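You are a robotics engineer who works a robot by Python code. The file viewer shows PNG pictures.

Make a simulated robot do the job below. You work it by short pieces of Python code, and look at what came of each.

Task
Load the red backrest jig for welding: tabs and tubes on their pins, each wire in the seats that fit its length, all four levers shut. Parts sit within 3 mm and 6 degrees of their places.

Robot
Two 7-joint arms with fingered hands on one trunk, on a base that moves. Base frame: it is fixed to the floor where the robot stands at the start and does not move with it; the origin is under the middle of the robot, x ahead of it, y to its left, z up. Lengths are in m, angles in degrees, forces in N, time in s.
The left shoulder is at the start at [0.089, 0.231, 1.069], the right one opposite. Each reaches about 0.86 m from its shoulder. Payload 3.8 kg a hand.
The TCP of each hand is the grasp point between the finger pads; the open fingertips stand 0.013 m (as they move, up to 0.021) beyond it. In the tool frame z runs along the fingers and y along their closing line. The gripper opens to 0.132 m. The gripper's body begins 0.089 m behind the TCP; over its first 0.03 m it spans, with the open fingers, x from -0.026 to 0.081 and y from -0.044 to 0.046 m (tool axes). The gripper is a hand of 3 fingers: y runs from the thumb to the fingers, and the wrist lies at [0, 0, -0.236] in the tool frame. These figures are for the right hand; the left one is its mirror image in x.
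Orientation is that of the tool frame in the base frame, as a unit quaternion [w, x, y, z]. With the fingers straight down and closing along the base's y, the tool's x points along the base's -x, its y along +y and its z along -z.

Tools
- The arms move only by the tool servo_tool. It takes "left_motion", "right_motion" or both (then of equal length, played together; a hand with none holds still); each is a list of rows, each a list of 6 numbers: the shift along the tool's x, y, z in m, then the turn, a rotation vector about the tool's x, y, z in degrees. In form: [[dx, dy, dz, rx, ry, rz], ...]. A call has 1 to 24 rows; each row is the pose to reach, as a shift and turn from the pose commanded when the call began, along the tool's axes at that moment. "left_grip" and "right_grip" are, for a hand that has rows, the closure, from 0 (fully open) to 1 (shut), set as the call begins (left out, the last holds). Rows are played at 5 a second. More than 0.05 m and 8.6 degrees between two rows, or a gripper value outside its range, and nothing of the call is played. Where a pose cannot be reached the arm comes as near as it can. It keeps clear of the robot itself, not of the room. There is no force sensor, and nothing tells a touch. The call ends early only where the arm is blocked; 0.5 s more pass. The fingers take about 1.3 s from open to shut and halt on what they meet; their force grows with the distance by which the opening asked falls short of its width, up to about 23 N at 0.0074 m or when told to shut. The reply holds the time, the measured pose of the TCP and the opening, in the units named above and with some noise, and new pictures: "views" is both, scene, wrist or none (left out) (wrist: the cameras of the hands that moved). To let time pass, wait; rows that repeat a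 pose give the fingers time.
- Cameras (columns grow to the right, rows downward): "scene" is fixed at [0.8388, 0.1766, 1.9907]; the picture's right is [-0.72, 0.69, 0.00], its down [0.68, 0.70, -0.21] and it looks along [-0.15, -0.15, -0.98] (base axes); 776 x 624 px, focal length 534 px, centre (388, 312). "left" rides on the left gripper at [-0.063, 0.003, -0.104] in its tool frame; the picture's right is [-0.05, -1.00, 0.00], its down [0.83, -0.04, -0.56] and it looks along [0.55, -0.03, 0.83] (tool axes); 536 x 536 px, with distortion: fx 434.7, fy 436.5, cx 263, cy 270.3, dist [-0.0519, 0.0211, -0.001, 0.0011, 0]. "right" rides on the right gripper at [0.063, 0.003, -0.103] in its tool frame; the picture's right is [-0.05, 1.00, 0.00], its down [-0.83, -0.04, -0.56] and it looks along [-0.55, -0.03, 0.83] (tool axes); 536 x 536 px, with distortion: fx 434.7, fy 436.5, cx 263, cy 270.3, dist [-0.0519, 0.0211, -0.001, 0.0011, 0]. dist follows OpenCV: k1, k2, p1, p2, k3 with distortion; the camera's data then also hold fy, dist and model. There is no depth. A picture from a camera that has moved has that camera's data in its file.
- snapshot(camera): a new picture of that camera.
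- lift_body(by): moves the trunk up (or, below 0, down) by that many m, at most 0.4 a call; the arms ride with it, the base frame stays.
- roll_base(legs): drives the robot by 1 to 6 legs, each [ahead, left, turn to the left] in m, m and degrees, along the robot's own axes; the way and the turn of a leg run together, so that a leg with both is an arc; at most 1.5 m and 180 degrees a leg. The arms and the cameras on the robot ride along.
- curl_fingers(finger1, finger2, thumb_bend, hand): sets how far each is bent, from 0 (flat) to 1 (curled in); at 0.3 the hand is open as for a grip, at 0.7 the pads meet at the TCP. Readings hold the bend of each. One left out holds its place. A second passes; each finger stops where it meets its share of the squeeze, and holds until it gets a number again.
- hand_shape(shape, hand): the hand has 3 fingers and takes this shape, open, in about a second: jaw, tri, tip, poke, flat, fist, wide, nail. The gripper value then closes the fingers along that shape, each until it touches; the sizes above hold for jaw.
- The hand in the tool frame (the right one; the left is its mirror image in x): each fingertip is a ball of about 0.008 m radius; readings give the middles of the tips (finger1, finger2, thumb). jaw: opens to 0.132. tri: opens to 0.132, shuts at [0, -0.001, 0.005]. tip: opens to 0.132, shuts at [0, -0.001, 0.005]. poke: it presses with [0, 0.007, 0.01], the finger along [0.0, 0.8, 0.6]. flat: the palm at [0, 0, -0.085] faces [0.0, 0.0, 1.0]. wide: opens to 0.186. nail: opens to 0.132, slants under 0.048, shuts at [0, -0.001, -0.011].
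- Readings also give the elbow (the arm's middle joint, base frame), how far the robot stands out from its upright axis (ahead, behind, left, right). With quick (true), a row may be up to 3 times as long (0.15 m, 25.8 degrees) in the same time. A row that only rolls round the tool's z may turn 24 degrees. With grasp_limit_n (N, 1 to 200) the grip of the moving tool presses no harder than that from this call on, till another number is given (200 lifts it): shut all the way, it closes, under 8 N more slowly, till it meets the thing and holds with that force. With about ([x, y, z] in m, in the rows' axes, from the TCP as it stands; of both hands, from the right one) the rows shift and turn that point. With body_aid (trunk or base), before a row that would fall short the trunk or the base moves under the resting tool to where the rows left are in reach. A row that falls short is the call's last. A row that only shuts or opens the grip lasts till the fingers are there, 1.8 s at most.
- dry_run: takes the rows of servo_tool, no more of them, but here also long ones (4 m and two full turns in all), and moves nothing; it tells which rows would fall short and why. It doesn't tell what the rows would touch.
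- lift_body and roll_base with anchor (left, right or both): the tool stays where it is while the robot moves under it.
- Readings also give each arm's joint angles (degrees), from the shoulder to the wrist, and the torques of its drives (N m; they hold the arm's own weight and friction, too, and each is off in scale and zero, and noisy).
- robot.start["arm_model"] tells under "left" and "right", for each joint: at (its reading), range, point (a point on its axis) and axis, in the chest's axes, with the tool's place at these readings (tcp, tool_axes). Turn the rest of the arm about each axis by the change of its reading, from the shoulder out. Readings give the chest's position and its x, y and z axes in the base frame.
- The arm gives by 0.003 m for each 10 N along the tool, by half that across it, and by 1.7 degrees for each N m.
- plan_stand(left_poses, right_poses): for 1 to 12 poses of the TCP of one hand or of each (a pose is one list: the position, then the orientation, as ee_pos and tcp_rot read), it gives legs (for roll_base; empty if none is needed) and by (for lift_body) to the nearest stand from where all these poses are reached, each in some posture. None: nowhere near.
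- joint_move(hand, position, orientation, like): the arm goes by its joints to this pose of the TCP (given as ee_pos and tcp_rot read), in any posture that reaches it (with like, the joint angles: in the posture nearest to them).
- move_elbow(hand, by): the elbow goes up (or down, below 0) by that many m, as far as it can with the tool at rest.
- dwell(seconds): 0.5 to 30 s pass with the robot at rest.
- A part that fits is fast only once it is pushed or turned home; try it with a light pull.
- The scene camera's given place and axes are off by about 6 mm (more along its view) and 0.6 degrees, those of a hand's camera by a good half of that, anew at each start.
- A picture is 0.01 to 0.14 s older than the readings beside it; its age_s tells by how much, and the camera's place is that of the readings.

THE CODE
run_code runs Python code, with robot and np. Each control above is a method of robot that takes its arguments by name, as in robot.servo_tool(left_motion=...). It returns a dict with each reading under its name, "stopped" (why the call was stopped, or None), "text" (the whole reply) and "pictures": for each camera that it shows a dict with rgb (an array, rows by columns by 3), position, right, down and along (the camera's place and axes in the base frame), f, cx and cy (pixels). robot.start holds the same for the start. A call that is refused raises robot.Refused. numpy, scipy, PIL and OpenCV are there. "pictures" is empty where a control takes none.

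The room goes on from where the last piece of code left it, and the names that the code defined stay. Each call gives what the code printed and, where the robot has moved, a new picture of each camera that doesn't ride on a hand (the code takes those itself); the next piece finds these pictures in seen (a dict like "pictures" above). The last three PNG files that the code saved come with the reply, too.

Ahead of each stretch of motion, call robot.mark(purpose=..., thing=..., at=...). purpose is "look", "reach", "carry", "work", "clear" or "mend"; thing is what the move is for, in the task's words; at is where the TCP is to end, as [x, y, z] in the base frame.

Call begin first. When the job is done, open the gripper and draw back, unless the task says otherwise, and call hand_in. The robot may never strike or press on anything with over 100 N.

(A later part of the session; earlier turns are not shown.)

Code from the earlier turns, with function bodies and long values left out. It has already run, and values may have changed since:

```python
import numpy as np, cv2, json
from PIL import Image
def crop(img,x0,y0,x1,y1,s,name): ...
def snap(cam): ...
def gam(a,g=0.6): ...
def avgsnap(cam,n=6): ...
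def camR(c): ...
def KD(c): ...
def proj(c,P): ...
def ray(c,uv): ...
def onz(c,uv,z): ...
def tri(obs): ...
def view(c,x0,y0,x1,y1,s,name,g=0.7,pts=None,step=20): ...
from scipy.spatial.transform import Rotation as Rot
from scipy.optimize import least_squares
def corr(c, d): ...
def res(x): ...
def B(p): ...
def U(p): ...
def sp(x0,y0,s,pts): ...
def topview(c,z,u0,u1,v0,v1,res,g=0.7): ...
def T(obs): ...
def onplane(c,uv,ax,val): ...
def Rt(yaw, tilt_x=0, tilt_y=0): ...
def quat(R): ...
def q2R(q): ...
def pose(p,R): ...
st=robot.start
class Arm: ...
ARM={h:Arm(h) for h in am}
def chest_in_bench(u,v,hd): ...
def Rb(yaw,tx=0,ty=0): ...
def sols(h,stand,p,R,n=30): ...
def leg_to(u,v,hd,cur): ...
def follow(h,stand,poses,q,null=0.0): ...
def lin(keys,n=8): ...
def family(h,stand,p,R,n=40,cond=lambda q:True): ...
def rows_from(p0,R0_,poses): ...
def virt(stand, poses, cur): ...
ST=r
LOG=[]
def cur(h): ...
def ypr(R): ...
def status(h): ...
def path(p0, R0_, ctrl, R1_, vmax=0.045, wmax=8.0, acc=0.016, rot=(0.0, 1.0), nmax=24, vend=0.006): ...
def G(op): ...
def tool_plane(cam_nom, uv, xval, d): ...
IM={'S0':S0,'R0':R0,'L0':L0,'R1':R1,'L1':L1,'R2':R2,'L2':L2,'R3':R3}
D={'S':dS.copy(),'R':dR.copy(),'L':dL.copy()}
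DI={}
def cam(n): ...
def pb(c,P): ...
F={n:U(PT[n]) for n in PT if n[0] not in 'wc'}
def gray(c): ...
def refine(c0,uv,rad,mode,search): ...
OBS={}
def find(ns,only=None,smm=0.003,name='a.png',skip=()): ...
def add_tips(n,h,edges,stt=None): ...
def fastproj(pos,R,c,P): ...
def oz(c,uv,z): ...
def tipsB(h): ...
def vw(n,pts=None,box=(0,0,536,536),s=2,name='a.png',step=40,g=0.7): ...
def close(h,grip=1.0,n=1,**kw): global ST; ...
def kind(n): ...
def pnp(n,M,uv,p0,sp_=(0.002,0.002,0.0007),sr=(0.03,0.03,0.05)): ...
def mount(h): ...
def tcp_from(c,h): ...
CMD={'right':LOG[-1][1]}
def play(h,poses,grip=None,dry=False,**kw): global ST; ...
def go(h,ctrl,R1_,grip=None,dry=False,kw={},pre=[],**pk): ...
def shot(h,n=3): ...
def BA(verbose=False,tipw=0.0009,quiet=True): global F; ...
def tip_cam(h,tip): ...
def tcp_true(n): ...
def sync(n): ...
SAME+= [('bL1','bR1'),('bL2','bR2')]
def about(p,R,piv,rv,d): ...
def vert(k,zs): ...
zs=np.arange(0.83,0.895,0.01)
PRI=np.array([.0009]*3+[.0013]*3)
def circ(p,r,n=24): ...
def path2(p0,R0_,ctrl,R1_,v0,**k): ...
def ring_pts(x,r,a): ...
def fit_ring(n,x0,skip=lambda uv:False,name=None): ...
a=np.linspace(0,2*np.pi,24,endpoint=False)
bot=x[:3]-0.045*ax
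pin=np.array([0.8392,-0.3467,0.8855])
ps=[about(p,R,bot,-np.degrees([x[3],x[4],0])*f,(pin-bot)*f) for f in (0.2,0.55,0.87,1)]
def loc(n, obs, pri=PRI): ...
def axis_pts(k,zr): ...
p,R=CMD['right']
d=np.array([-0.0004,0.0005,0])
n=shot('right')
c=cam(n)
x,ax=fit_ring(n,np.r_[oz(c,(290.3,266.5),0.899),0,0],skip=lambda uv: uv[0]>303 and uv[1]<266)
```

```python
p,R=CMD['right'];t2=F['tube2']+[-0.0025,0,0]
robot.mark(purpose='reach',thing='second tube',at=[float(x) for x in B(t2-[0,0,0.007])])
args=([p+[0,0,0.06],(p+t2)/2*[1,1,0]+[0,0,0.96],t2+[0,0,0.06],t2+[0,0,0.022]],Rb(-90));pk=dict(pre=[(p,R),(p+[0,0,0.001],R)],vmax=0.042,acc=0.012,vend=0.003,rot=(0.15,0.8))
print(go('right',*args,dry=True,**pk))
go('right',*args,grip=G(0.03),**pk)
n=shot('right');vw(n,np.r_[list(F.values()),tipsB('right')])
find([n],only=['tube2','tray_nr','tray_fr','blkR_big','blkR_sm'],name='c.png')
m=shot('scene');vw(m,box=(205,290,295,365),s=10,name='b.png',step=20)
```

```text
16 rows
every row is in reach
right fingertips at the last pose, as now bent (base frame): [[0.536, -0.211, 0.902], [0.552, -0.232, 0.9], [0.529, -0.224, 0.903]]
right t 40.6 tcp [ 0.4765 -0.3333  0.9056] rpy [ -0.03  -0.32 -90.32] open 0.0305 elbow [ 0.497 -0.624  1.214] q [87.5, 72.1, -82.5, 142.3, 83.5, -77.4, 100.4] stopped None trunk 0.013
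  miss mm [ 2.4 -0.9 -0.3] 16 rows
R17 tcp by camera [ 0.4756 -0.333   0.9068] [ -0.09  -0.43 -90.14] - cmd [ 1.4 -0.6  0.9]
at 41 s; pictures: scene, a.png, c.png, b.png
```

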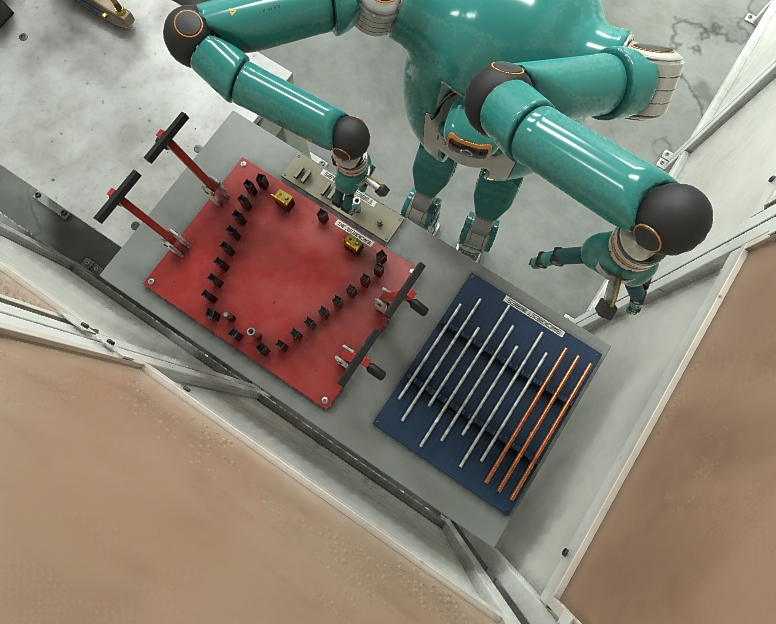

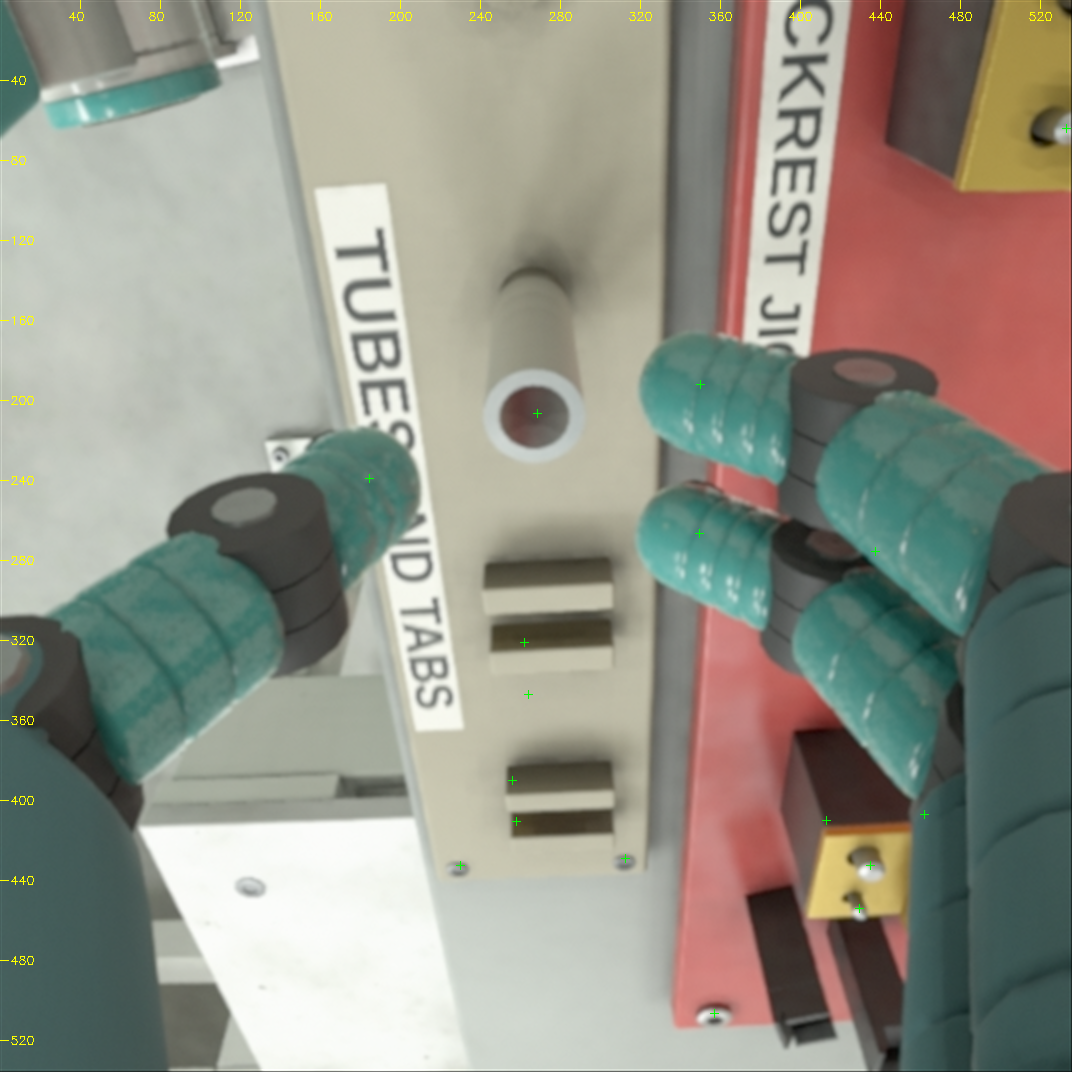

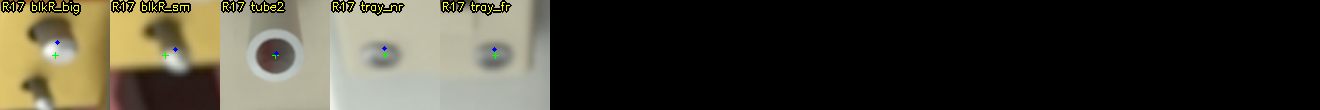

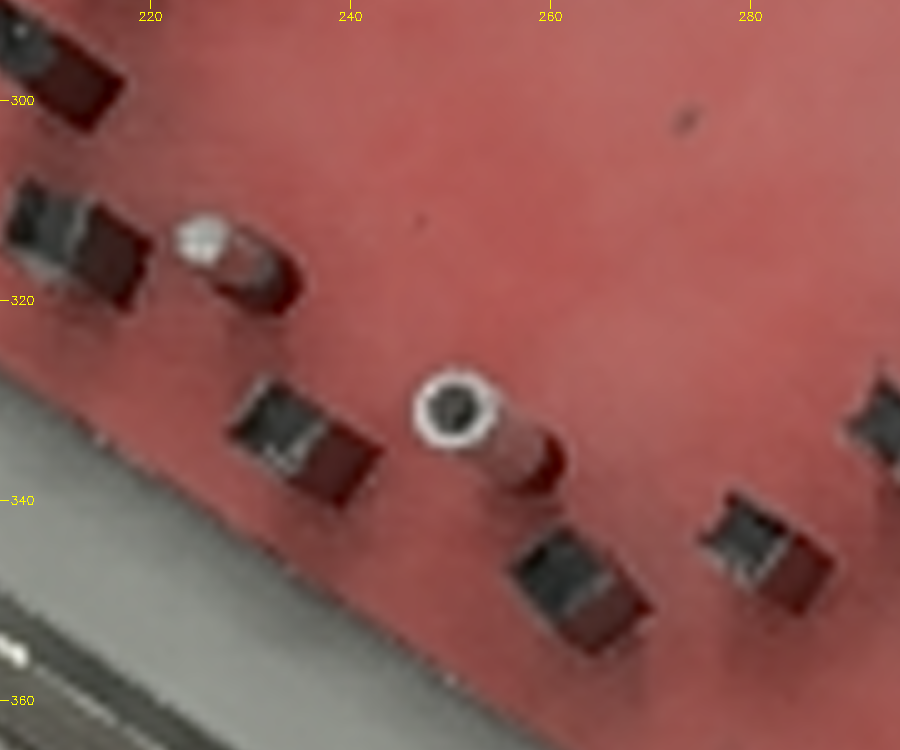

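```python
OBS['R17','blkR_big']=np.array([435.5,434.5]);OBS['R17','blkR_sm']=np.array([430,456.3]);OBS['R17','jig_nr']=np.array([357.3,508])
BA()
def sync(n,gain=0.65):
    h='right' if n[0]=='R' else 'left';p,R=tcp_true(n);p0,R0_=CMD[h];print('sync',((p-p0)*1000).round(1),Rot.from_matrix(R@R0_.T).as_rotvec(degrees=True).round(2))
    CMD[h]=(p0+gain*(p-p0),Rot.from_rotvec(gain*Rot.from_matrix(R@R0_.T).as_rotvec()).as_matrix()@R0_)
sync('R17');print(F['tube2'])
g2=F['tube2']+[-0.0025,0,-0.0070]
go('right',[g2+[0,0,0.014],g2],Rb(-90),vmax=0.01,acc=0.005,vend=0.003)
n=shot('right');c=cam(n);x,ax=fit_ring(n,np.r_[oz(c,(276,263),0.8834),0,0])
p,R=IM[n]['tc'];print('tube in tool',R.T@(x[:3]-p),ST['right_fingertips'])
vw(n,np.r_[circ(F['tube2'],0.008,12)],box=(150,110,390,350),s=3,step=20)
```

```text
cost 66.4 n 131 rad 0.0083 tips [-0.1, 0.0, 0.2, 0.0, -0.0, 0.3]
[[ 2.9 -5.3 11.2 -2.7  7.7 -0.7  2.9  2.8  2.   2.4  2.4  1.5]
 [-0.9  1.5  3.4 -2.9  2.5  8.9  0.4  0.5  1.2  1.1  1.5  1.5]
 [-0.5  1.1 -6.1 -1.9  0.8 -1.4  2.   1.9  1.8  3.8  3.4  2.8]]
R0 rms 0.36 [-0.4  0.6  0.8  0.9  1.2 -0.9] [('jig_fr', [0.6, -1.7])]
R16 rms 0.64 [ 0.6 -0.5 -1.1 -0.7  0.7 -1.6] [('pinR', [0.2, -1.3])]
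R17 rms 0.18 [ 0.3 -0.5  0.9  0.6 -0.5  0.6] []
sync [ 1.7 -0.6 -0.2] [-0.4   0.1  -0.19]
[ 0.4765 -0.3323  0.8843]
right t 42.1 tcp [ 0.4751 -0.3324  0.8763] rpy [  0.12   0.39 -90.16] open 0.0305 elbow [ 0.502 -0.62   1.198] q [84.3, 70.6, -85.9, 141.6, 77.2, -74.6, 101.3] stopped None trunk 0.013
  miss mm [ 1.1 -0.2 -1. ] 5 rows
R18 tcp by camera [ 0.4732 -0.3323  0.8776] [  0.11   0.39 -90.07] - cmd [-0.8 -0.1  0.3]
R18 top [ 0.4756 -0.3323  0.8842] tilt [ 0.1 -0.1] bottom [ 0.4756 -0.3322  0.8392] rms 0.12 120 dr 3e-05
tube in tool [ 0.0001  0.0024 -0.0066] [[0.012, 0.0223, 0.0052], [-0.0117, 0.0234, 0.0048], [0.0004, -0.0243, 0.0048]]
at 42 s; pictures: scene, a.png
```

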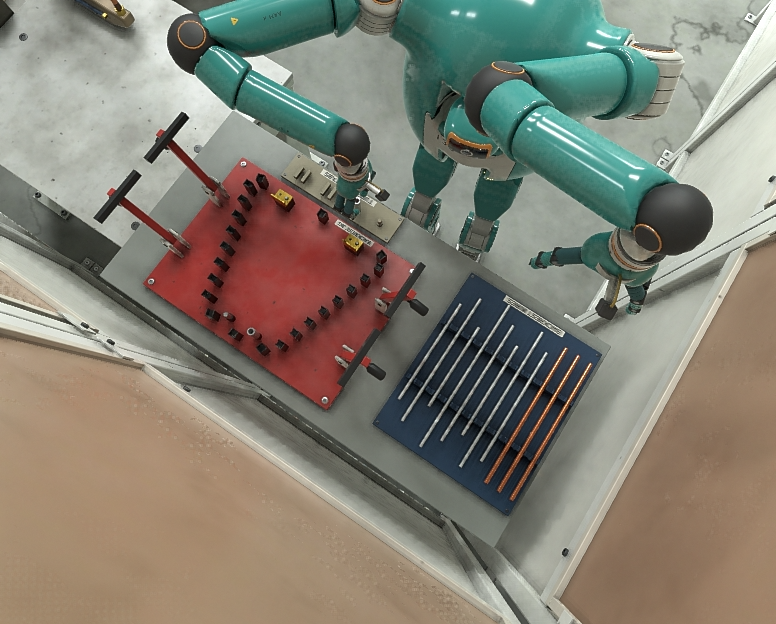

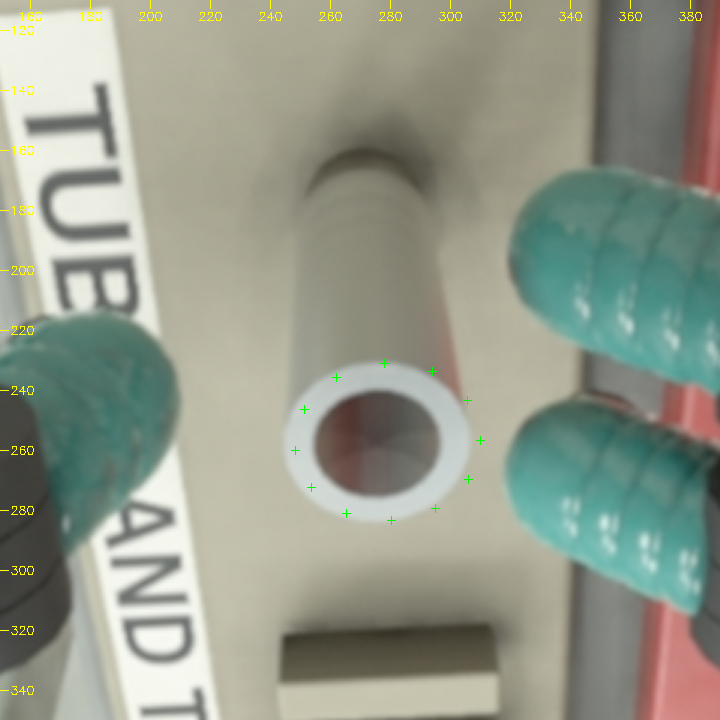

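```python
close('right',G(0.0035))
n=shot('right');c=cam(n);x,ax=fit_ring(n,np.r_[oz(c,(276,258),0.8844),0,0])
p,R=IM[n]['tc'];print('tube in tool',R.T@(x[:3]-p))
vw(n,None,box=(150,110,390,350),s=3,step=20)
```

```text
right t 43.8 tcp [ 0.4751 -0.3324  0.8763] rpy [  0.12   0.39 -90.16] open 0.0084 elbow [ 0.502 -0.62   1.198] q [84.4, 70.6, -85.9, 141.6, 77.1, -74.7, 101.3] stopped None trunk 0.013
 tips [[0.012, 0.0101, 0.0049], [-0.0115, 0.0106, 0.0056], [-0.0002, -0.0106, 0.0031]]
R19 tcp by camera [ 0.4732 -0.3324  0.8777] [  0.14   0.39 -90.06] - cmd [-0.8 -0.1  0.4]
R19 top [ 0.4763 -0.332   0.8861] tilt [0.6 1.7] bottom [ 0.4749 -0.3315  0.8411] rms 0.16 120 dr 5e-05
tube in tool [ 0.0005  0.0031 -0.0084]
at 44 s; pictures: scene, a.png
```

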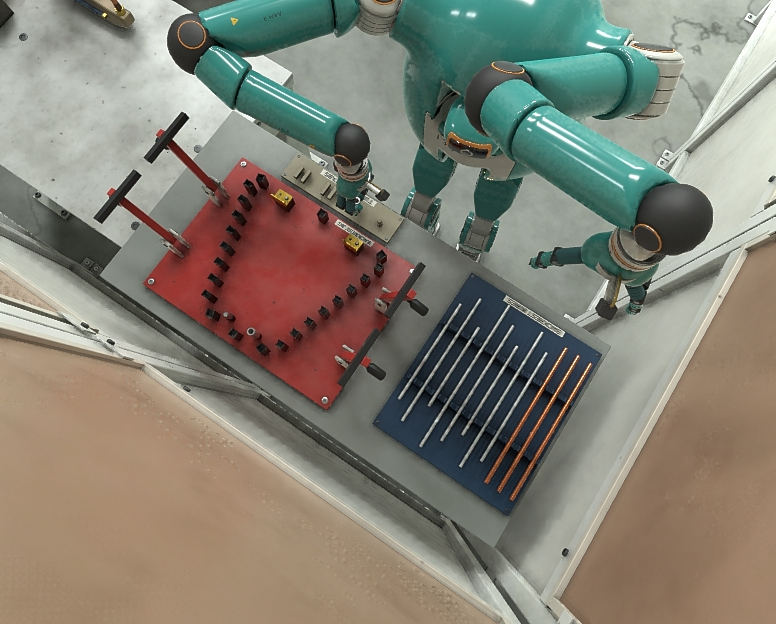

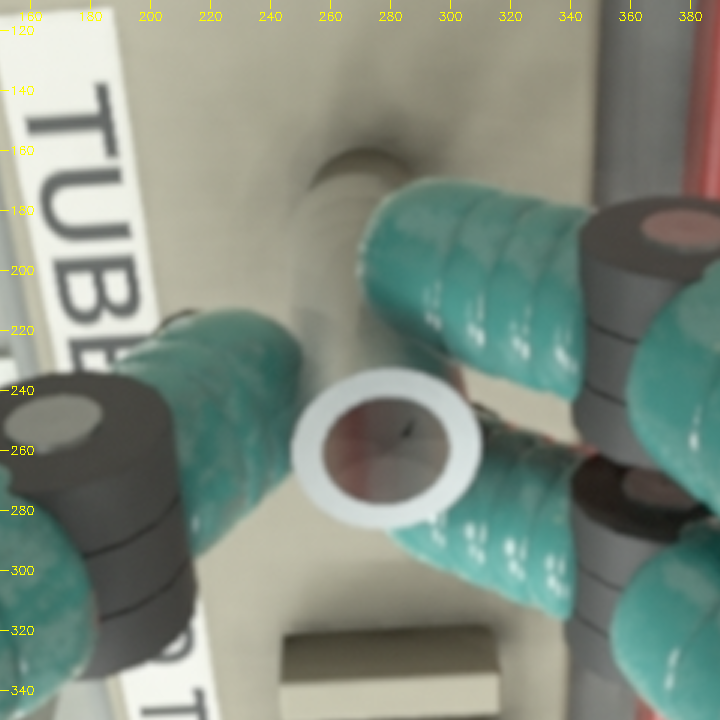

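```python
p,R=CMD['right'];Rh=Rot.from_rotvec([0,-4,0],degrees=True).as_matrix()@Rb(-90)
h=np.array([F['pinR'][0]-0.0032,F['pinR'][1],0.9255])
robot.mark(purpose='carry',thing='second tube',at=[float(x) for x in B(h-[0,0,0.034])])
pre=[(p+[0,0,z],R) for z in (0.003,0.010,0.020,0.032)]
ps=path(p+[0,0,0.032],R,[p+[0,0,0.072],(p+h)/2*[1,1,0]+[0,0,0.96],h+[0,0,0.035],h],Rh,vmax=0.04,acc=0.012,vend=0.003,rot=(0.3,0.9))
print(len(ps),play('right',pre+ps[1:],dry=True))
play('right',pre+ps[1:])
n=shot('right');vw(n,np.r_[list(F.values()),vert('pinR',zs)]);print(ST['right_fingertips'])
find([n],only=['sp1','sp2','jig_fr'],name='c.png')
```

```text
14 every row is in reach
right fingertips at the last pose, as now bent (base frame): [[0.915, -0.213, 0.921], [0.92, -0.237, 0.921], [0.897, -0.23, 0.921]]
right t 47.7 tcp [ 0.8341 -0.4161  0.9241] rpy [  3.76   0.08 -90.07] open 0.0085 elbow [ 0.547 -0.537  1.19 ] q [89.9, 54.5, -78.9, 54.8, 94.7, -80.2, 29.7] stopped None trunk 0.013
  miss mm [-1.5  2.1 -1.4] 17 rows
R20 tcp by camera [ 0.834  -0.4166  0.9255] [  3.99   0.09 -90.04] - cmd [-1.6  1.5  0. ]
[[0.013, 0.0101, 0.0044], [-0.0123, 0.0099, 0.0037], [-0.0002, -0.0106, 0.0031]]
at 48 s; pictures: scene, a.png, c.png
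```

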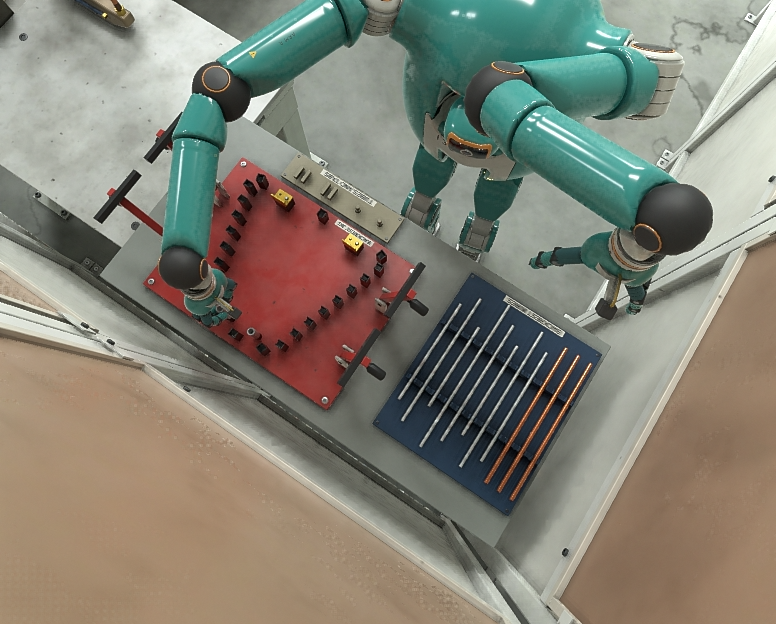

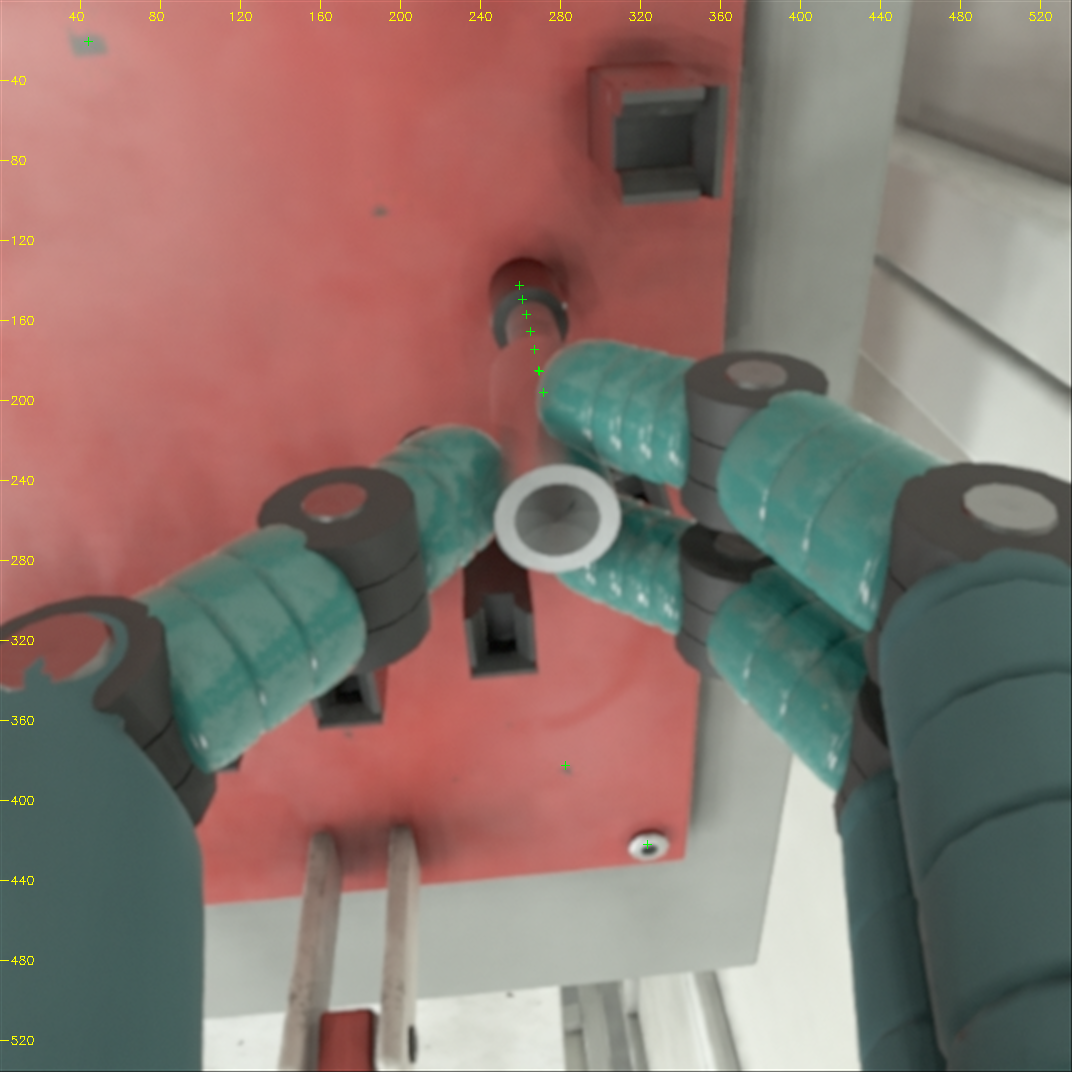

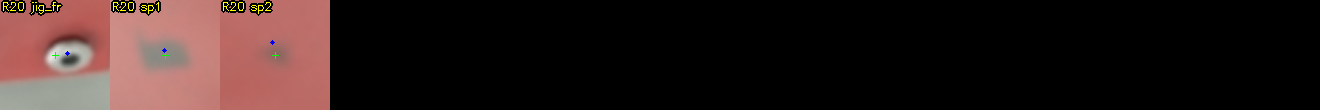

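```python
OBS['R20','jig_fr']=np.array([324.3,422.8]);OBS.pop(('R0','jig_fr'),None);OBS.pop(('R16','pinR'),None);OBS.pop(('R16','sp2'),None)
BA()
c=cam('R20');x,ax=fit_ring('R20',np.r_[oz(c,(278.8,259),0.934),0,0])
print(F['pinR'],tcp_true('R20')[0])
vw('R20',np.r_[axis_pts('pinR',[(0.8325,0.008),(0.8535,0.008),(0.8535,0.0052)]),ring_pts(np.r_[x[:3]-0.045*ax,x[3:]],0.008,a)],box=(225,115,315,215),s=9,step=20,name='b.png',g=0.6)
```

```text
cost 51.3 n 131 rad 0.0082 tips [-0.1, 0.0, 0.2, -0.0, -0.1, 0.4]
[[ 2.2 -4.3 11.3 -1.8  8.1 -1.   3.   2.8  2.   2.4  2.4  1.5]
 [-0.6  1.6  3.7 -2.8  1.3  8.3  0.4  0.5  1.2  1.1  1.4  1.5]
 [-0.3  1.1 -6.  -1.9  1.  -1.7  2.   1.9  1.8  3.8  3.4  2.8]]
R17 rms 0.16 [ 0.4 -0.3  0.6  0.5 -0.4  0.6] []
R20 rms 0.31 [-0.2 -0.8  0.3  0.6  0.1 -0.2] []
R20 top [ 0.8365 -0.4154  0.9336] tilt [ 0.2 -1.1] bottom [ 0.8374 -0.4153  0.8886] rms 0.11 120 dr 5e-05
[ 0.8392 -0.4184  0.8804] [ 0.8339 -0.416   0.9248]
at 48 s; pictures: b.png
```

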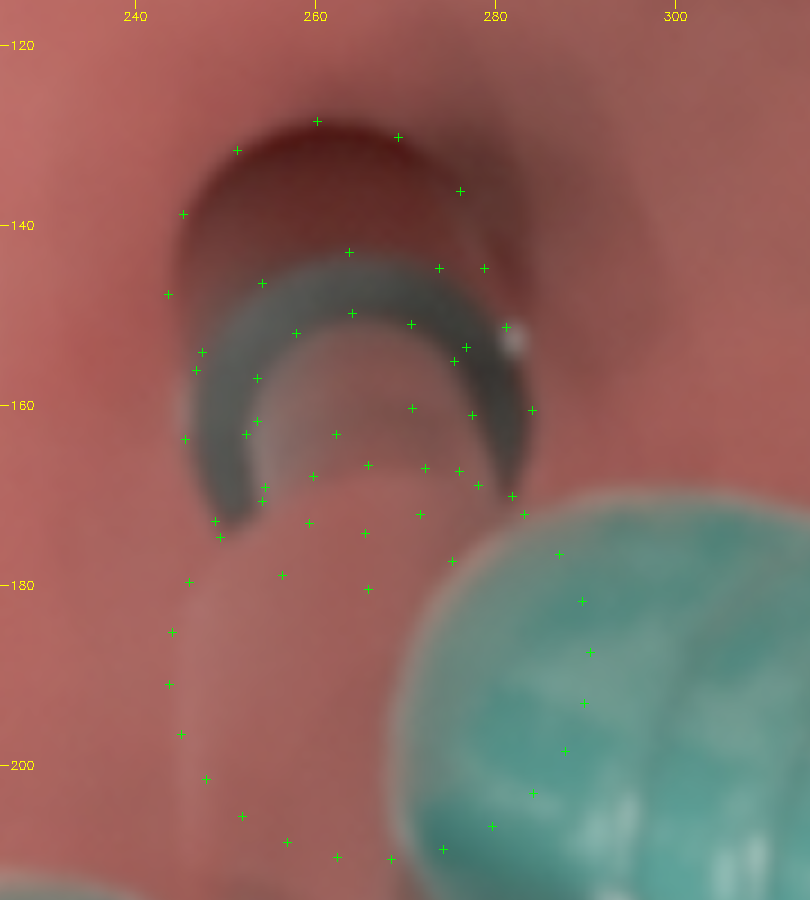

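```python
sync('R20',1.0);p,R=CMD['right'];bot=x[:3]-0.045*ax;d=(F['pinR']-bot)*[0.9,0.9,0]
ps=[about(p,R,bot,-np.degrees([x[3],x[4],0])*f,d*f+[0,0,-z]) for f,z in [(0.7,0.0005),(1,0.002),(1,0.0045),(1,0.008),(1,0.013),(1,0.019),(1,0.026),(1,0.0315),(1,0.0345)]]
play('right',ps)
n=shot('right');find([n],only=['sp1','sp2'],name='c.png')
c=cam(n);x,ax=fit_ring(n,np.r_[oz(c,(278.8,259),0.899),0,0])
vw(n,np.r_[list(F.values()),axis_pts('pinR',[(0.8325,0.008)])]);print(ST['right_fingertips'])
```

```text
sync [-1.7  2.1 -0.7] [ 0.12  0.01 -0.02]
right t 49.9 tcp [ 0.8375 -0.42    0.8915] rpy [  2.77   0.02 -89.91] open 0.0086 elbow [ 0.549 -0.524  1.175] q [88.3, 51.2, -81.4, 49.0, 96.5, -77.7, 26.3] stopped None trunk 0.013
  miss mm [ 1.3 -1.3  1.1] 9 rows
R21 tcp by camera [ 0.8382 -0.4201  0.8912] [  2.8   -0.02 -89.92] - cmd [ 1.9 -1.4  0.8]
R21 top [ 0.8412 -0.4199  0.9002] tilt [2.3 2.2] bottom [ 0.8394 -0.4181  0.8553] rms 0.09 120 dr 9e-05
[[0.0119, 0.009, 0.0043], [-0.0121, 0.0086, 0.0041], [-0.0002, -0.0106, 0.0031]]
at 50 s; pictures: scene, c.png, a.png
```

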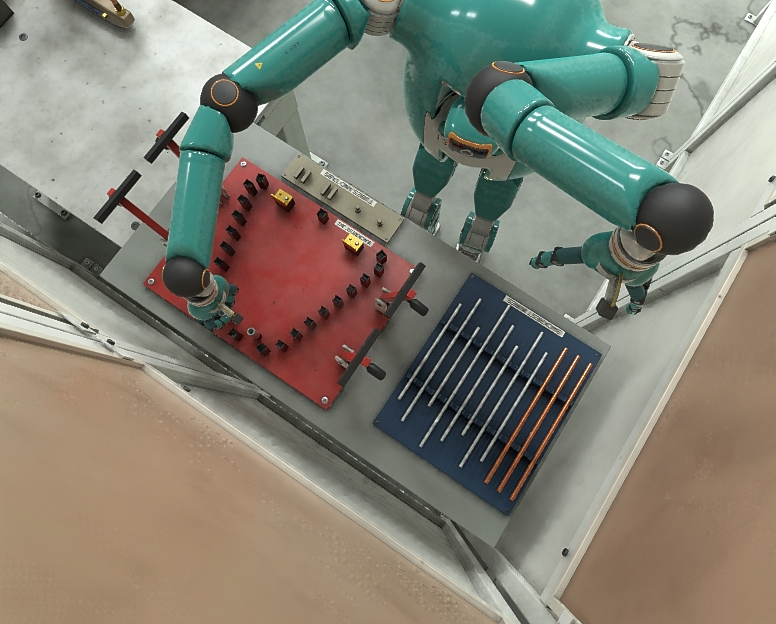

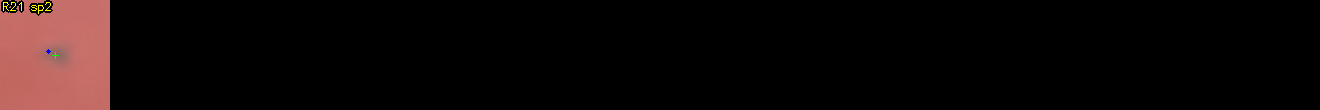

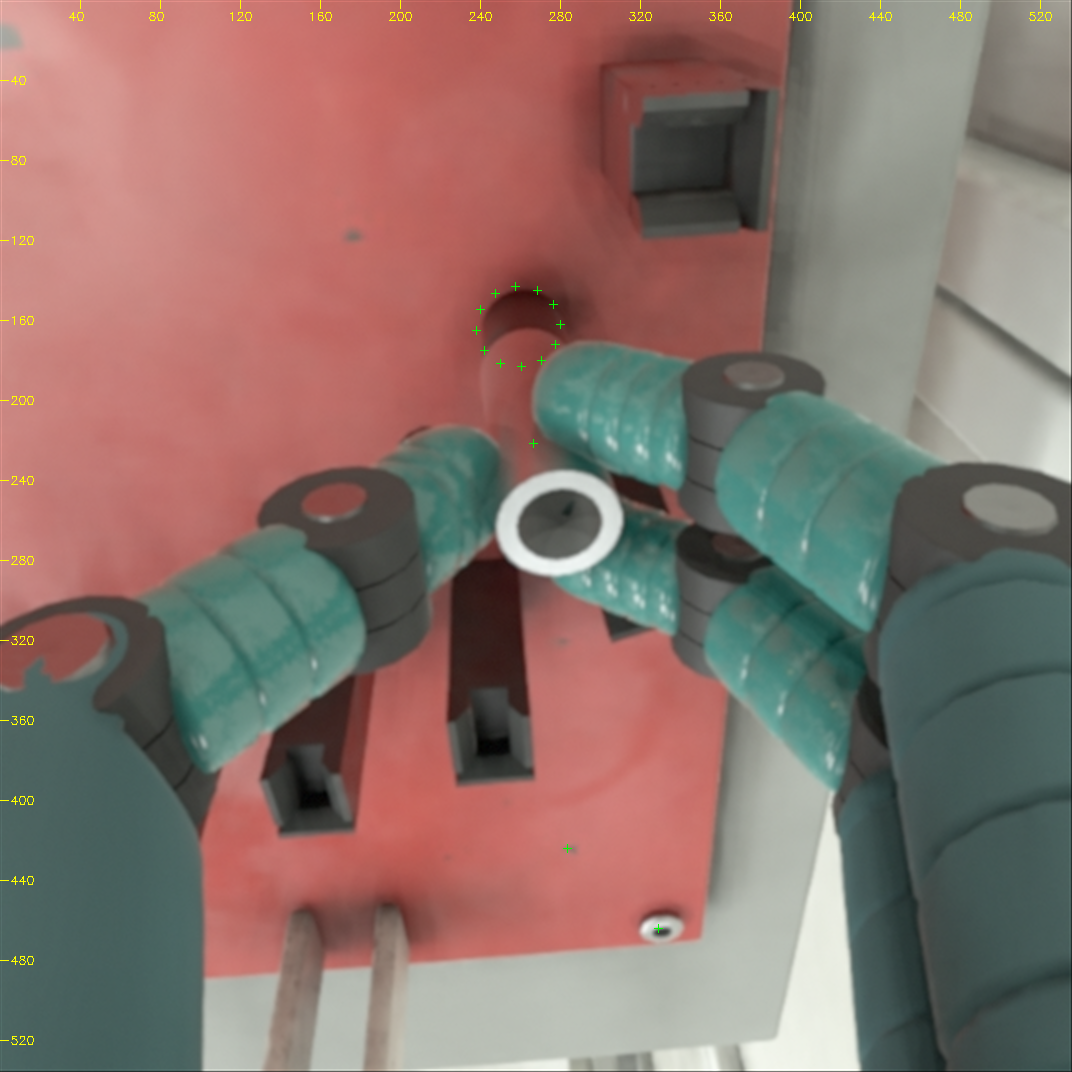

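```python
OBS['R21','jig_fr']=np.array([330.8,464]);OBS['R21','sp2']=np.array([285.5,424.7])
F['sp5']=oz(cam('R20'),(190,105.5),0.833);SAME.append(('sp1','sp5'));OBS['R20','sp5']=np.array([190,105.5]);OBS['R21','sp5']=np.array([176.3,117.8])
BA()
a1=vw('R20',None,box=(285,20,375,120),s=7,name=None,step=10,g=0.5);a2=vw('R21',None,box=(295,22,395,122),s=7,name=None,step=10,g=0.5)
Image.fromarray(np.hstack([a1,a2])).save('a.png')
a1=vw('R20',None,box=(220,265,290,345),s=9,name=None,step=10,g=0.45);a2=vw('R21',None,box=(210,325,280,405),s=9,name=None,step=10,g=0.45)
Image.fromarray(np.hstack([a1,a2])).save('b.png')
a1=vw('R6',None,box=(180,310,315,410),s=7,name=None,step=10,g=0.45);a2=vw('R16',None,box=(170,0,260,100),s=7,name=None,step=10,g=0.5)
Image.fromarray(np.hstack([a1,a2])).save('c.png')
```

```text
cost 52.8 n 135 rad 0.0082 tips [-0.1, 0.0, 0.3, -0.1, -0.1, 0.4]
[[ 2.2 -4.4 11.  -1.9  8.  -0.8  3.   2.8  2.   2.4  2.4  1.4]
 [-0.6  1.6  3.8 -2.8  1.1  8.4  0.4  0.5  1.2  1.1  1.4  1.4]
 [-0.4  1.  -6.1 -1.8  0.9 -1.7  2.   1.9  1.8  3.8  3.4  2.8]]
R20 rms 0.23 [-0.1 -0.7  0.4  0.6  0.2 -0.4] []
R21 rms 0.17 [-0.7 -0.5 -0.4 -0.1 -0.5  0.5] []
at 50 s; pictures: a.png, b.png, c.png
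```

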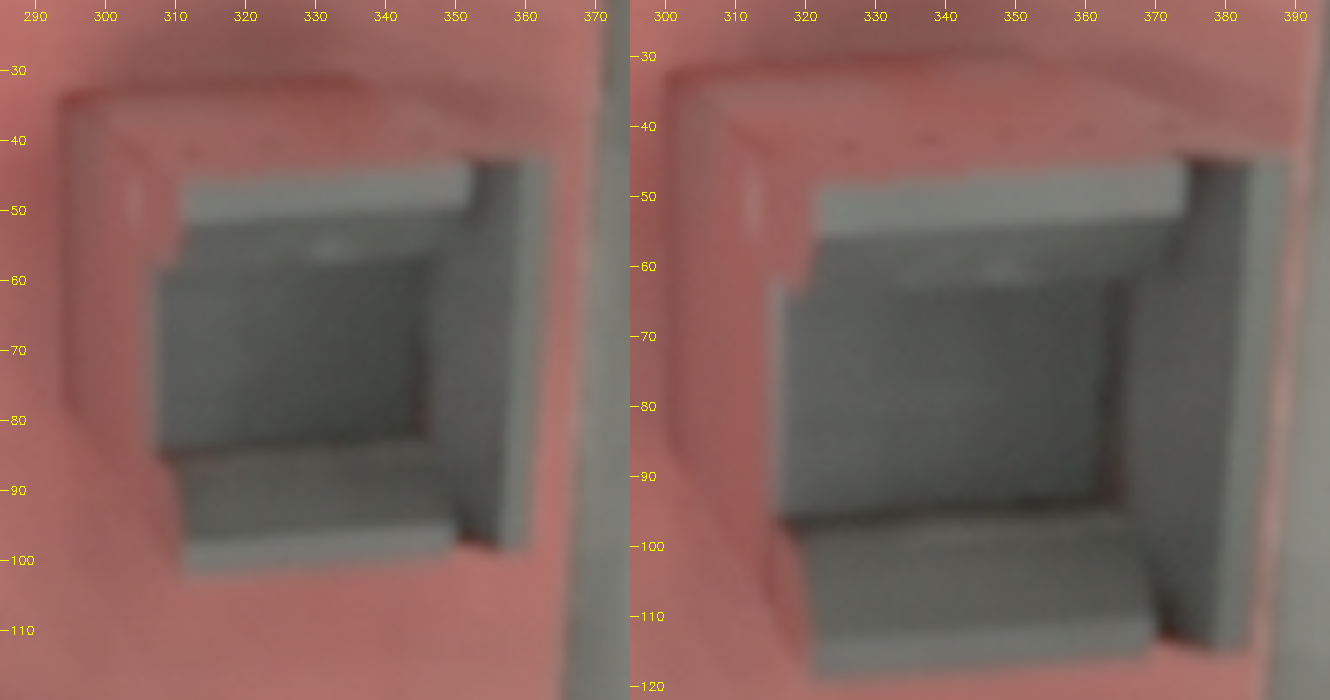

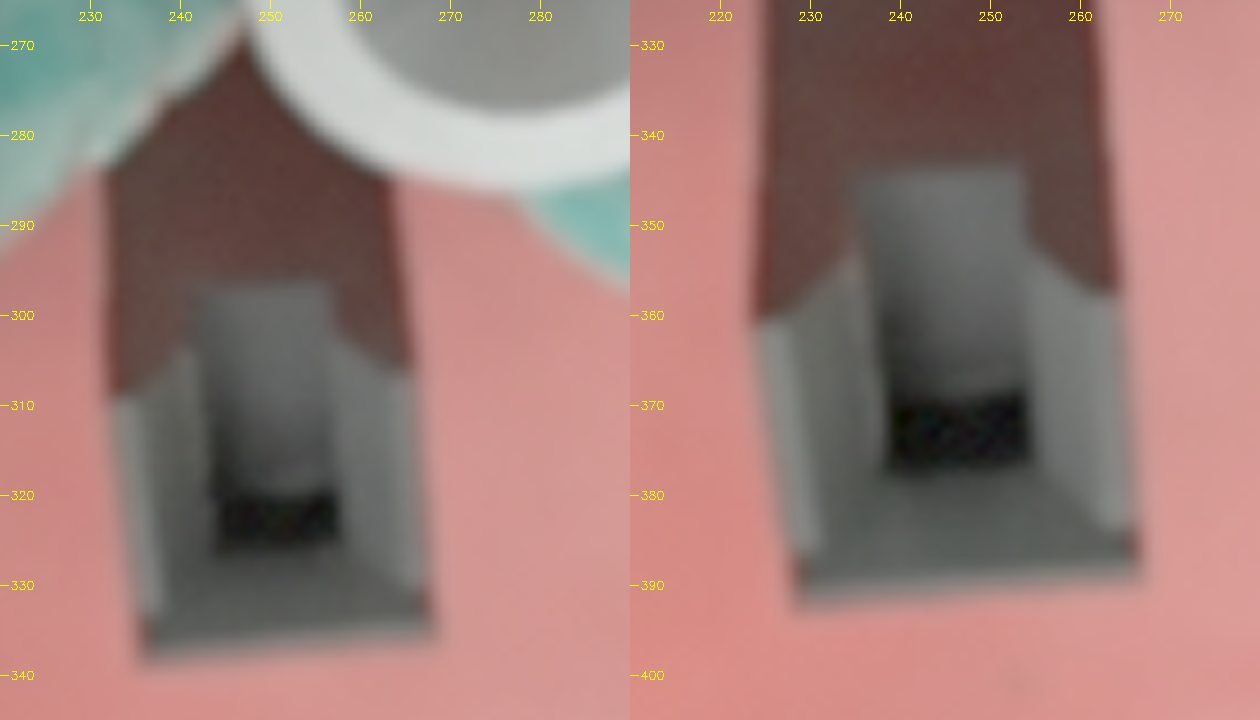

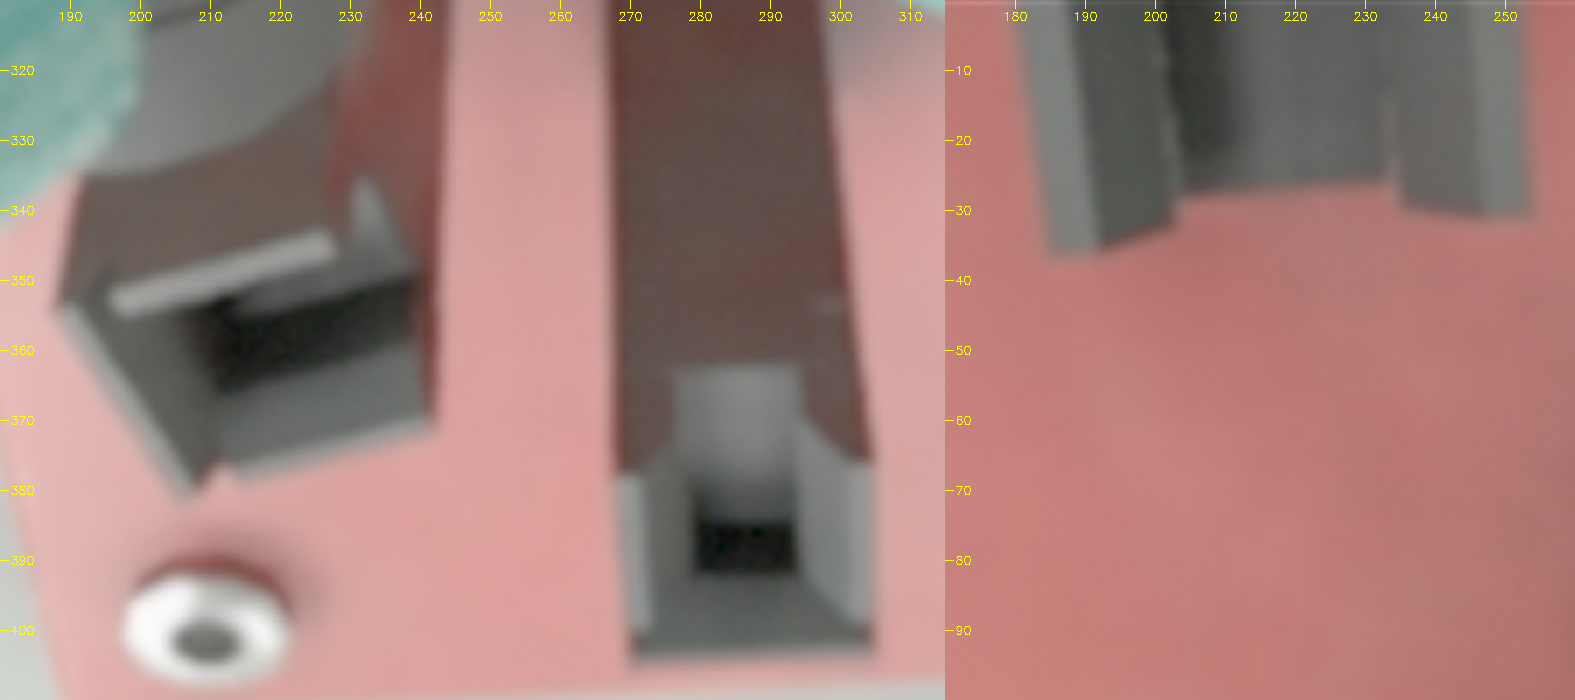

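```python
def seat_pts(o,ang,g):
    Lf,w,h1,h2,W,e=g  # floor length, slot width, wall height, top height, outer width, end reach
    L=np.array([[-Lf,-w/2,0],[-Lf,w/2,0],[0,-w/2,0],[0,w/2,0],[0,-w/2,h1],[0,w/2,h1],[-Lf,-W/2,h2],[-Lf,W/2,h2],[e,-W/2,h2],[e,W/2,h2]])
    return np.array(o)+L@Rot.from_euler('z',ang,degrees=True).as_matrix().T
ZP=F['sp1'][2];print('plate',ZP)
o20=sp(220,265,9,[(196,287),(328,280),(212,495),(336,490),(215,555),(338,545),(108,398),(412,372),(140,666),(437,643)])
o21=sp(210,325,9,[(a_-630,b_) for a_,b_ in [(858,175),(1024,166),(886,400),(1027,392),(888,476),(1030,467),(752,320),(1118,292),(795,608),(1143,582)]])
def foot(o,ang,g):
    P=seat_pts(o,ang,g)[6:8].copy();P[:,2]=ZP;return P
def f(y):
    P=seat_pts(y[:3],-90,y[3:])
    return np.r_[(pb(cam('R20'),P)-o20).ravel(),(pb(cam('R21'),P)-o21).ravel(),(pb(cam('R21'),foot(y[:3],-90,y[3:]))[:,1]-[281,279]),(pb(cam('R14'),foot(y[:3],-90,y[3:]))-sp(0,0,2,[(499,698),(545,697)])).ravel(),(pb(cam('R14'),P[8:])-sp(0,0,2,[(501,867),(553,866)])).ravel(),(pb(cam('R16'),foot(y[:3],-90,y[3:]))-sp(0,0,2,[(483,752),(534,747)])).ravel()]
s_=least_squares(f,[0.83,-0.485,0.872,0.012,0.007,0.004,0.008,0.016,0.005],x_scale=0.001);print(s_.x,s_.fun.round(1));GS=s_.x[3:].copy();s7R=s_.x[:3].copy()
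o6=sp(180,310,7,[(674,370),(800,365),(695,522),(795,520),(695,575),(797,572),(613,474),(874,462),(630,664),(876,658)])
s_=least_squares(lambda y:(pb(cam('R6'),seat_pts([y[0],y[1],s7R[2]],-90,GS))-o6).ravel(),[0.577,-0.56],x_scale=0.001);print('row0 right',s_.x,s_.fun.round(1));s0R=np.r_[s_.x,s7R[2]]
# copper seat, far middle
c20=sp(285,20,7,[(155,455),(425,440),(185,578),(183,180),(528,550),(553,158),(62,97)]);c21=sp(295,22,7,[(a_-630,b_) for a_,b_ in [(778,518),(1100,500),(812,682),(817,184),(1247,655),(1290,157),(665,75)]])
def cp(y):
    P=seat_pts(y[:3],0,[y[3],y[4],0.005,y[5],y[6],y[7]]);Q=P[[0,2,6,7,8,9,7]].copy();Q[-1,2]=ZP;return Q
s_=least_squares(lambda y:np.r_[(pb(cam('R20'),cp(y))-c20).ravel(),(pb(cam('R21'),cp(y))-c21).ravel(),(pb(cam('S0'),cp(y)[[2,4]])-sp(205,290,10,[(270,378),(229,430)])).ravel()*2],[0.868,-0.383,0.862,0.012,0.01,0.01,0.02,0.005],x_scale=0.001);print(s_.x,s_.fun.round(1));cfm=s_.x.copy()
```

```text
plate 0.83287143552548
[ 0.8274 -0.4843  0.8739  0.0133  0.0063  0.0043  0.0078  0.0145  0.0038] [-0.7  0.3 -1.  -0.3  0.1  0.4  0.1 -0.4  0.1 -0.   0.5 -0.2  0.1 -0.1  0.3 -0.4  0.3  0.  -0.4 -0.5 -0.2  0.2 -1.7 -0.1 -0.1  0.2  0.4 -0.2 -0.2
  0.2  0.5 -0.1  0.2  0.2 -0.   0.1  0.3  0.2 -0.3  0.   0.7  0.2  0.5 -0.6  1.  -1.2  0.2  0.4  0.7 -0.1 -0.   0.7  0.5  0.1]
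row0 right [ 0.5758 -0.5635] [ 1.4  0.  -1.4  0.  -0.3 -0.   0.  -0.4  0.   0.3  0.4  0.1  0.6 -0.1 -0.5 -0.1  0.3  0.4 -0.6 -0.3]
[ 0.8681 -0.3826  0.8663  0.0133  0.0093  0.0088  0.0173  0.0035] [-0.3 -0.  -1.4 -0.6 -0.4 -0.1 -0.1  0.5 -0.3  0.2 -0.7  0.  -0.5 -0.1  0.   0.6  1.1 -0.   0.2 -0.1  0.4  0.2  0.1 -0.5  0.1 -0.2  0.5 -0.5 -0.5
 -1.4 -2.1  1.4]
at 50 s; pictures: none, as the robot has not moved
```

```python
def swivel(h,S):
    cR=np.array(S['chest axes']).T;cp_=np.array(S['chest position']);q=np.radians(S[h+'_joint angles'])
    p,R,Ps,As=ARM[h].fk(q);sh=cR@Ps[1]+cp_;el=cR@Ps[3]+cp_;w=cR@Ps[5]+cp_
    return swv(sh,el,w,h)
def swv(sh,el,w,h):
    d=(w-sh)/np.linalg.norm(w-sh);up=np.array([0,0,1.])-d*d[2];up/=np.linalg.norm(up);out=np.cross(up,d)*(1 if h=='left' else -1)
    e=el-sh;return round(float(np.degrees(np.arctan2(e@up,e@out))),1)
print(swivel('right',st),swivel('left',st),swivel('left',ST))
for h_,p_,s_ in LOG: print(p_[0].round(3),swivel('right',s_),s_['right_joint angles'])
print(ST['chest position'],ST['chest axes'])
```

```text
-6.1 -176.1 -175.7
[ 0.55 -0.42  0.99] 12.0 [93.1, 92.1, -76.5, 131.0, 101.6, -81.7, 49.4]
[ 0.48  -0.474  0.86 ] 24.4 [72.2, 99.6, -86.7, 142.1, 75.8, -63.0, 73.1]
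[ 0.479 -0.475  0.86 ] 24.5 [72.0, 99.8, -86.7, 142.5, 75.5, -62.9, 73.4]
[ 0.572 -0.479  0.899] 19.4 [79.8, 94.1, -83.6, 125.0, 90.0, -69.1, 59.4]
[ 0.571 -0.479  0.882] 20.3 [78.0, 93.1, -84.3, 124.5, 88.0, -67.3, 59.9]
[ 0.485 -0.424  0.877] 18.7 [78.7, 90.6, -86.0, 143.3, 78.1, -69.0, 83.1]
[ 0.485 -0.424  0.86 ] 19.1 [76.6, 88.8, -87.0, 142.1, 74.9, -67.9, 83.5]
[ 0.57  -0.288  0.899] 10.0 [89.0, 62.6, -81.9, 120.1, 87.5, -77.3, 86.8]
[ 0.57  -0.287  0.886] 10.2 [87.9, 62.1, -83.0, 122.2, 81.8, -76.3, 90.5]
[ 0.474 -0.272  0.905] 8.7 [90.8, 59.4, -82.5, 137.6, 83.6, -79.4, 108.5]
[ 0.474 -0.272  0.876] 8.2 [87.5, 57.6, -84.5, 136.0, 78.7, -77.9, 108.5]
[ 0.837 -0.346  0.926] 7.2 [93.4, 41.7, -79.0, 41.3, 96.2, -85.1, 29.1]
[ 0.834 -0.345  0.922] 9.6 [93.5, 45.7, -81.5, 53.9, 90.4, -81.2, 38.5]
[ 0.833 -0.344  0.891] 9.6 [90.7, 44.2, -81.4, 52.7, 89.1, -78.5, 38.5]
[ 0.474 -0.332  0.906] 11.2 [87.5, 72.1, -82.5, 142.3, 83.5, -77.4, 100.4]
[ 0.474 -0.332  0.877] 11.9 [84.3, 70.6, -85.9, 141.6, 77.2, -74.6, 101.3]
[ 0.836 -0.418  0.926] 8.8 [89.9, 54.5, -78.9, 54.8, 94.7, -80.2, 29.7]
[ 0.836 -0.419  0.89 ] 11.2 [88.3, 51.2, -81.4, 49.0, 96.5, -77.7, 26.3]
[0.1947, -0.1645, 1.1729] [[0.9052, 0.3838, -0.1824], [-0.3904, 0.9206, -0.0003], [0.1678, 0.0715, 0.9832]]
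at 50 s; pictures: none, as the robot has not moved
```

```python
def ikw(a,p,R,q,W,it=30):
    q=q.copy()
    for k in range(it):
        pp,RR,Ps,As,J=a.jac(q);e=np.r_[p-pp,cv2.Rodrigues(R@RR.T)[0].ravel()*0.3];J=J.copy();J[3:]*=0.3
        if np.linalg.norm(e)<3e-4: break
        free=np.ones(7)
        for _ in range(4):
            Wi=np.diag(free/W);dq=Wi@J.T@np.linalg.solve(J@Wi@J.T+1e-5*np.eye(6),e)
            bad=((q<=a.lim[:,0]+1e-6)&(dq<0))|((q>=a.lim[:,1]-1e-6)&(dq>0))
            if not bad.any(): break
            free[bad]=0
        dq*=min(1,0.2/max(1e-9,np.abs(dq).max()));q=np.clip(q+dq,a.lim[:,0],a.lim[:,1])
    return q,np.linalg.norm(e)
def simulate(h,stand,poses,q,W):
    cp_,cR=chest_in_bench(*stand);a=ARM[h];out=[]
    for p,R in poses:
        q,e=ikw(a,cR.T@(np.array(p)-cp_),cR.T@R,q,W);Ps=a.fk(q)[2]@cR.T+cp_
        out.append((np.degrees(q),Ps[3],e,Ps[5],Ps[1]))
    return out
s1=(0.1624,-0.1968,10.6)
keys=[((0.5311,-0.2379,1.2188),Rb(10.6)),((0.558,-0.33,1.13),Rb(-30))]+[l[1] for l in LOG]
ps=lin(keys,6);q0=np.radians([113.3,53.7,-50.3,102.6,118.9,-115.1,-5.3]);act=np.array([l[2]['right_joint angles'] for l in LOG])
for W in [[1]*7,[3,3,3,1,1,1,1],[10,10,10,1,1,1,1],[3,1,1,1,1,1,1],[1,1,5,1,1,1,1],[5,5,5,5,1,1,1]]:
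    o=simulate('right',s1,ps,q0,np.array(W,float));sim=np.array([x[0] for x in o[11::6]])
    o2=simulate('right',s1,ps[12:],np.radians(act[0]),np.array(W,float));sim2=np.array([x[0] for x in o2[5::6]])
    print(W,np.abs(sim-act).mean().round(1),np.abs(sim2-act[1:]).mean().round(1),sim2[:,2].round(0))
print(act[1:,2])
```

```text
[1, 1, 1, 1, 1, 1, 1] 4.1 0.8 [-89. -89. -84. -85. -86. -87. -82. -83. -82. -84. -80. -83. -84. -84. -87. -83. -83.]
[3, 3, 3, 1, 1, 1, 1] 4.7 0.8 [-90. -91. -85. -86. -87. -89. -81. -83. -81. -84. -80. -82. -82. -83. -85. -81. -82.]
[10, 10, 10, 1, 1, 1, 1] 5.0 0.9 [-91. -91. -86. -87. -87. -89. -81. -82. -81. -84. -80. -81. -82. -82. -85. -81. -82.]
[3, 1, 1, 1, 1, 1, 1] 2.8 2.0 [-99. -99. -91. -93. -94. -96. -84. -85. -83. -87. -80. -83. -85. -86. -90. -84. -85.]
[1, 1, 5, 1, 1, 1, 1] 9.6 1.8 [-80. -80. -79. -79. -79. -80. -78. -79. -78. -79. -78. -79. -79. -79. -80. -79. -79.]
[5, 5, 5, 5, 1, 1, 1] 5.0 0.9 [-91. -91. -85. -87. -87. -89. -81. -83. -81. -84. -81. -81. -82. -82. -85. -81. -82.]
[-86.7 -86.7 -83.6 -84.3 -86.  -87.  -81.9 -83.  -82.5 -84.5 -79.  -81.5 -81.4 -82.5 -85.9 -78.9 -81.4]
at 50 s; pictures: none, as the robot has not moved
```

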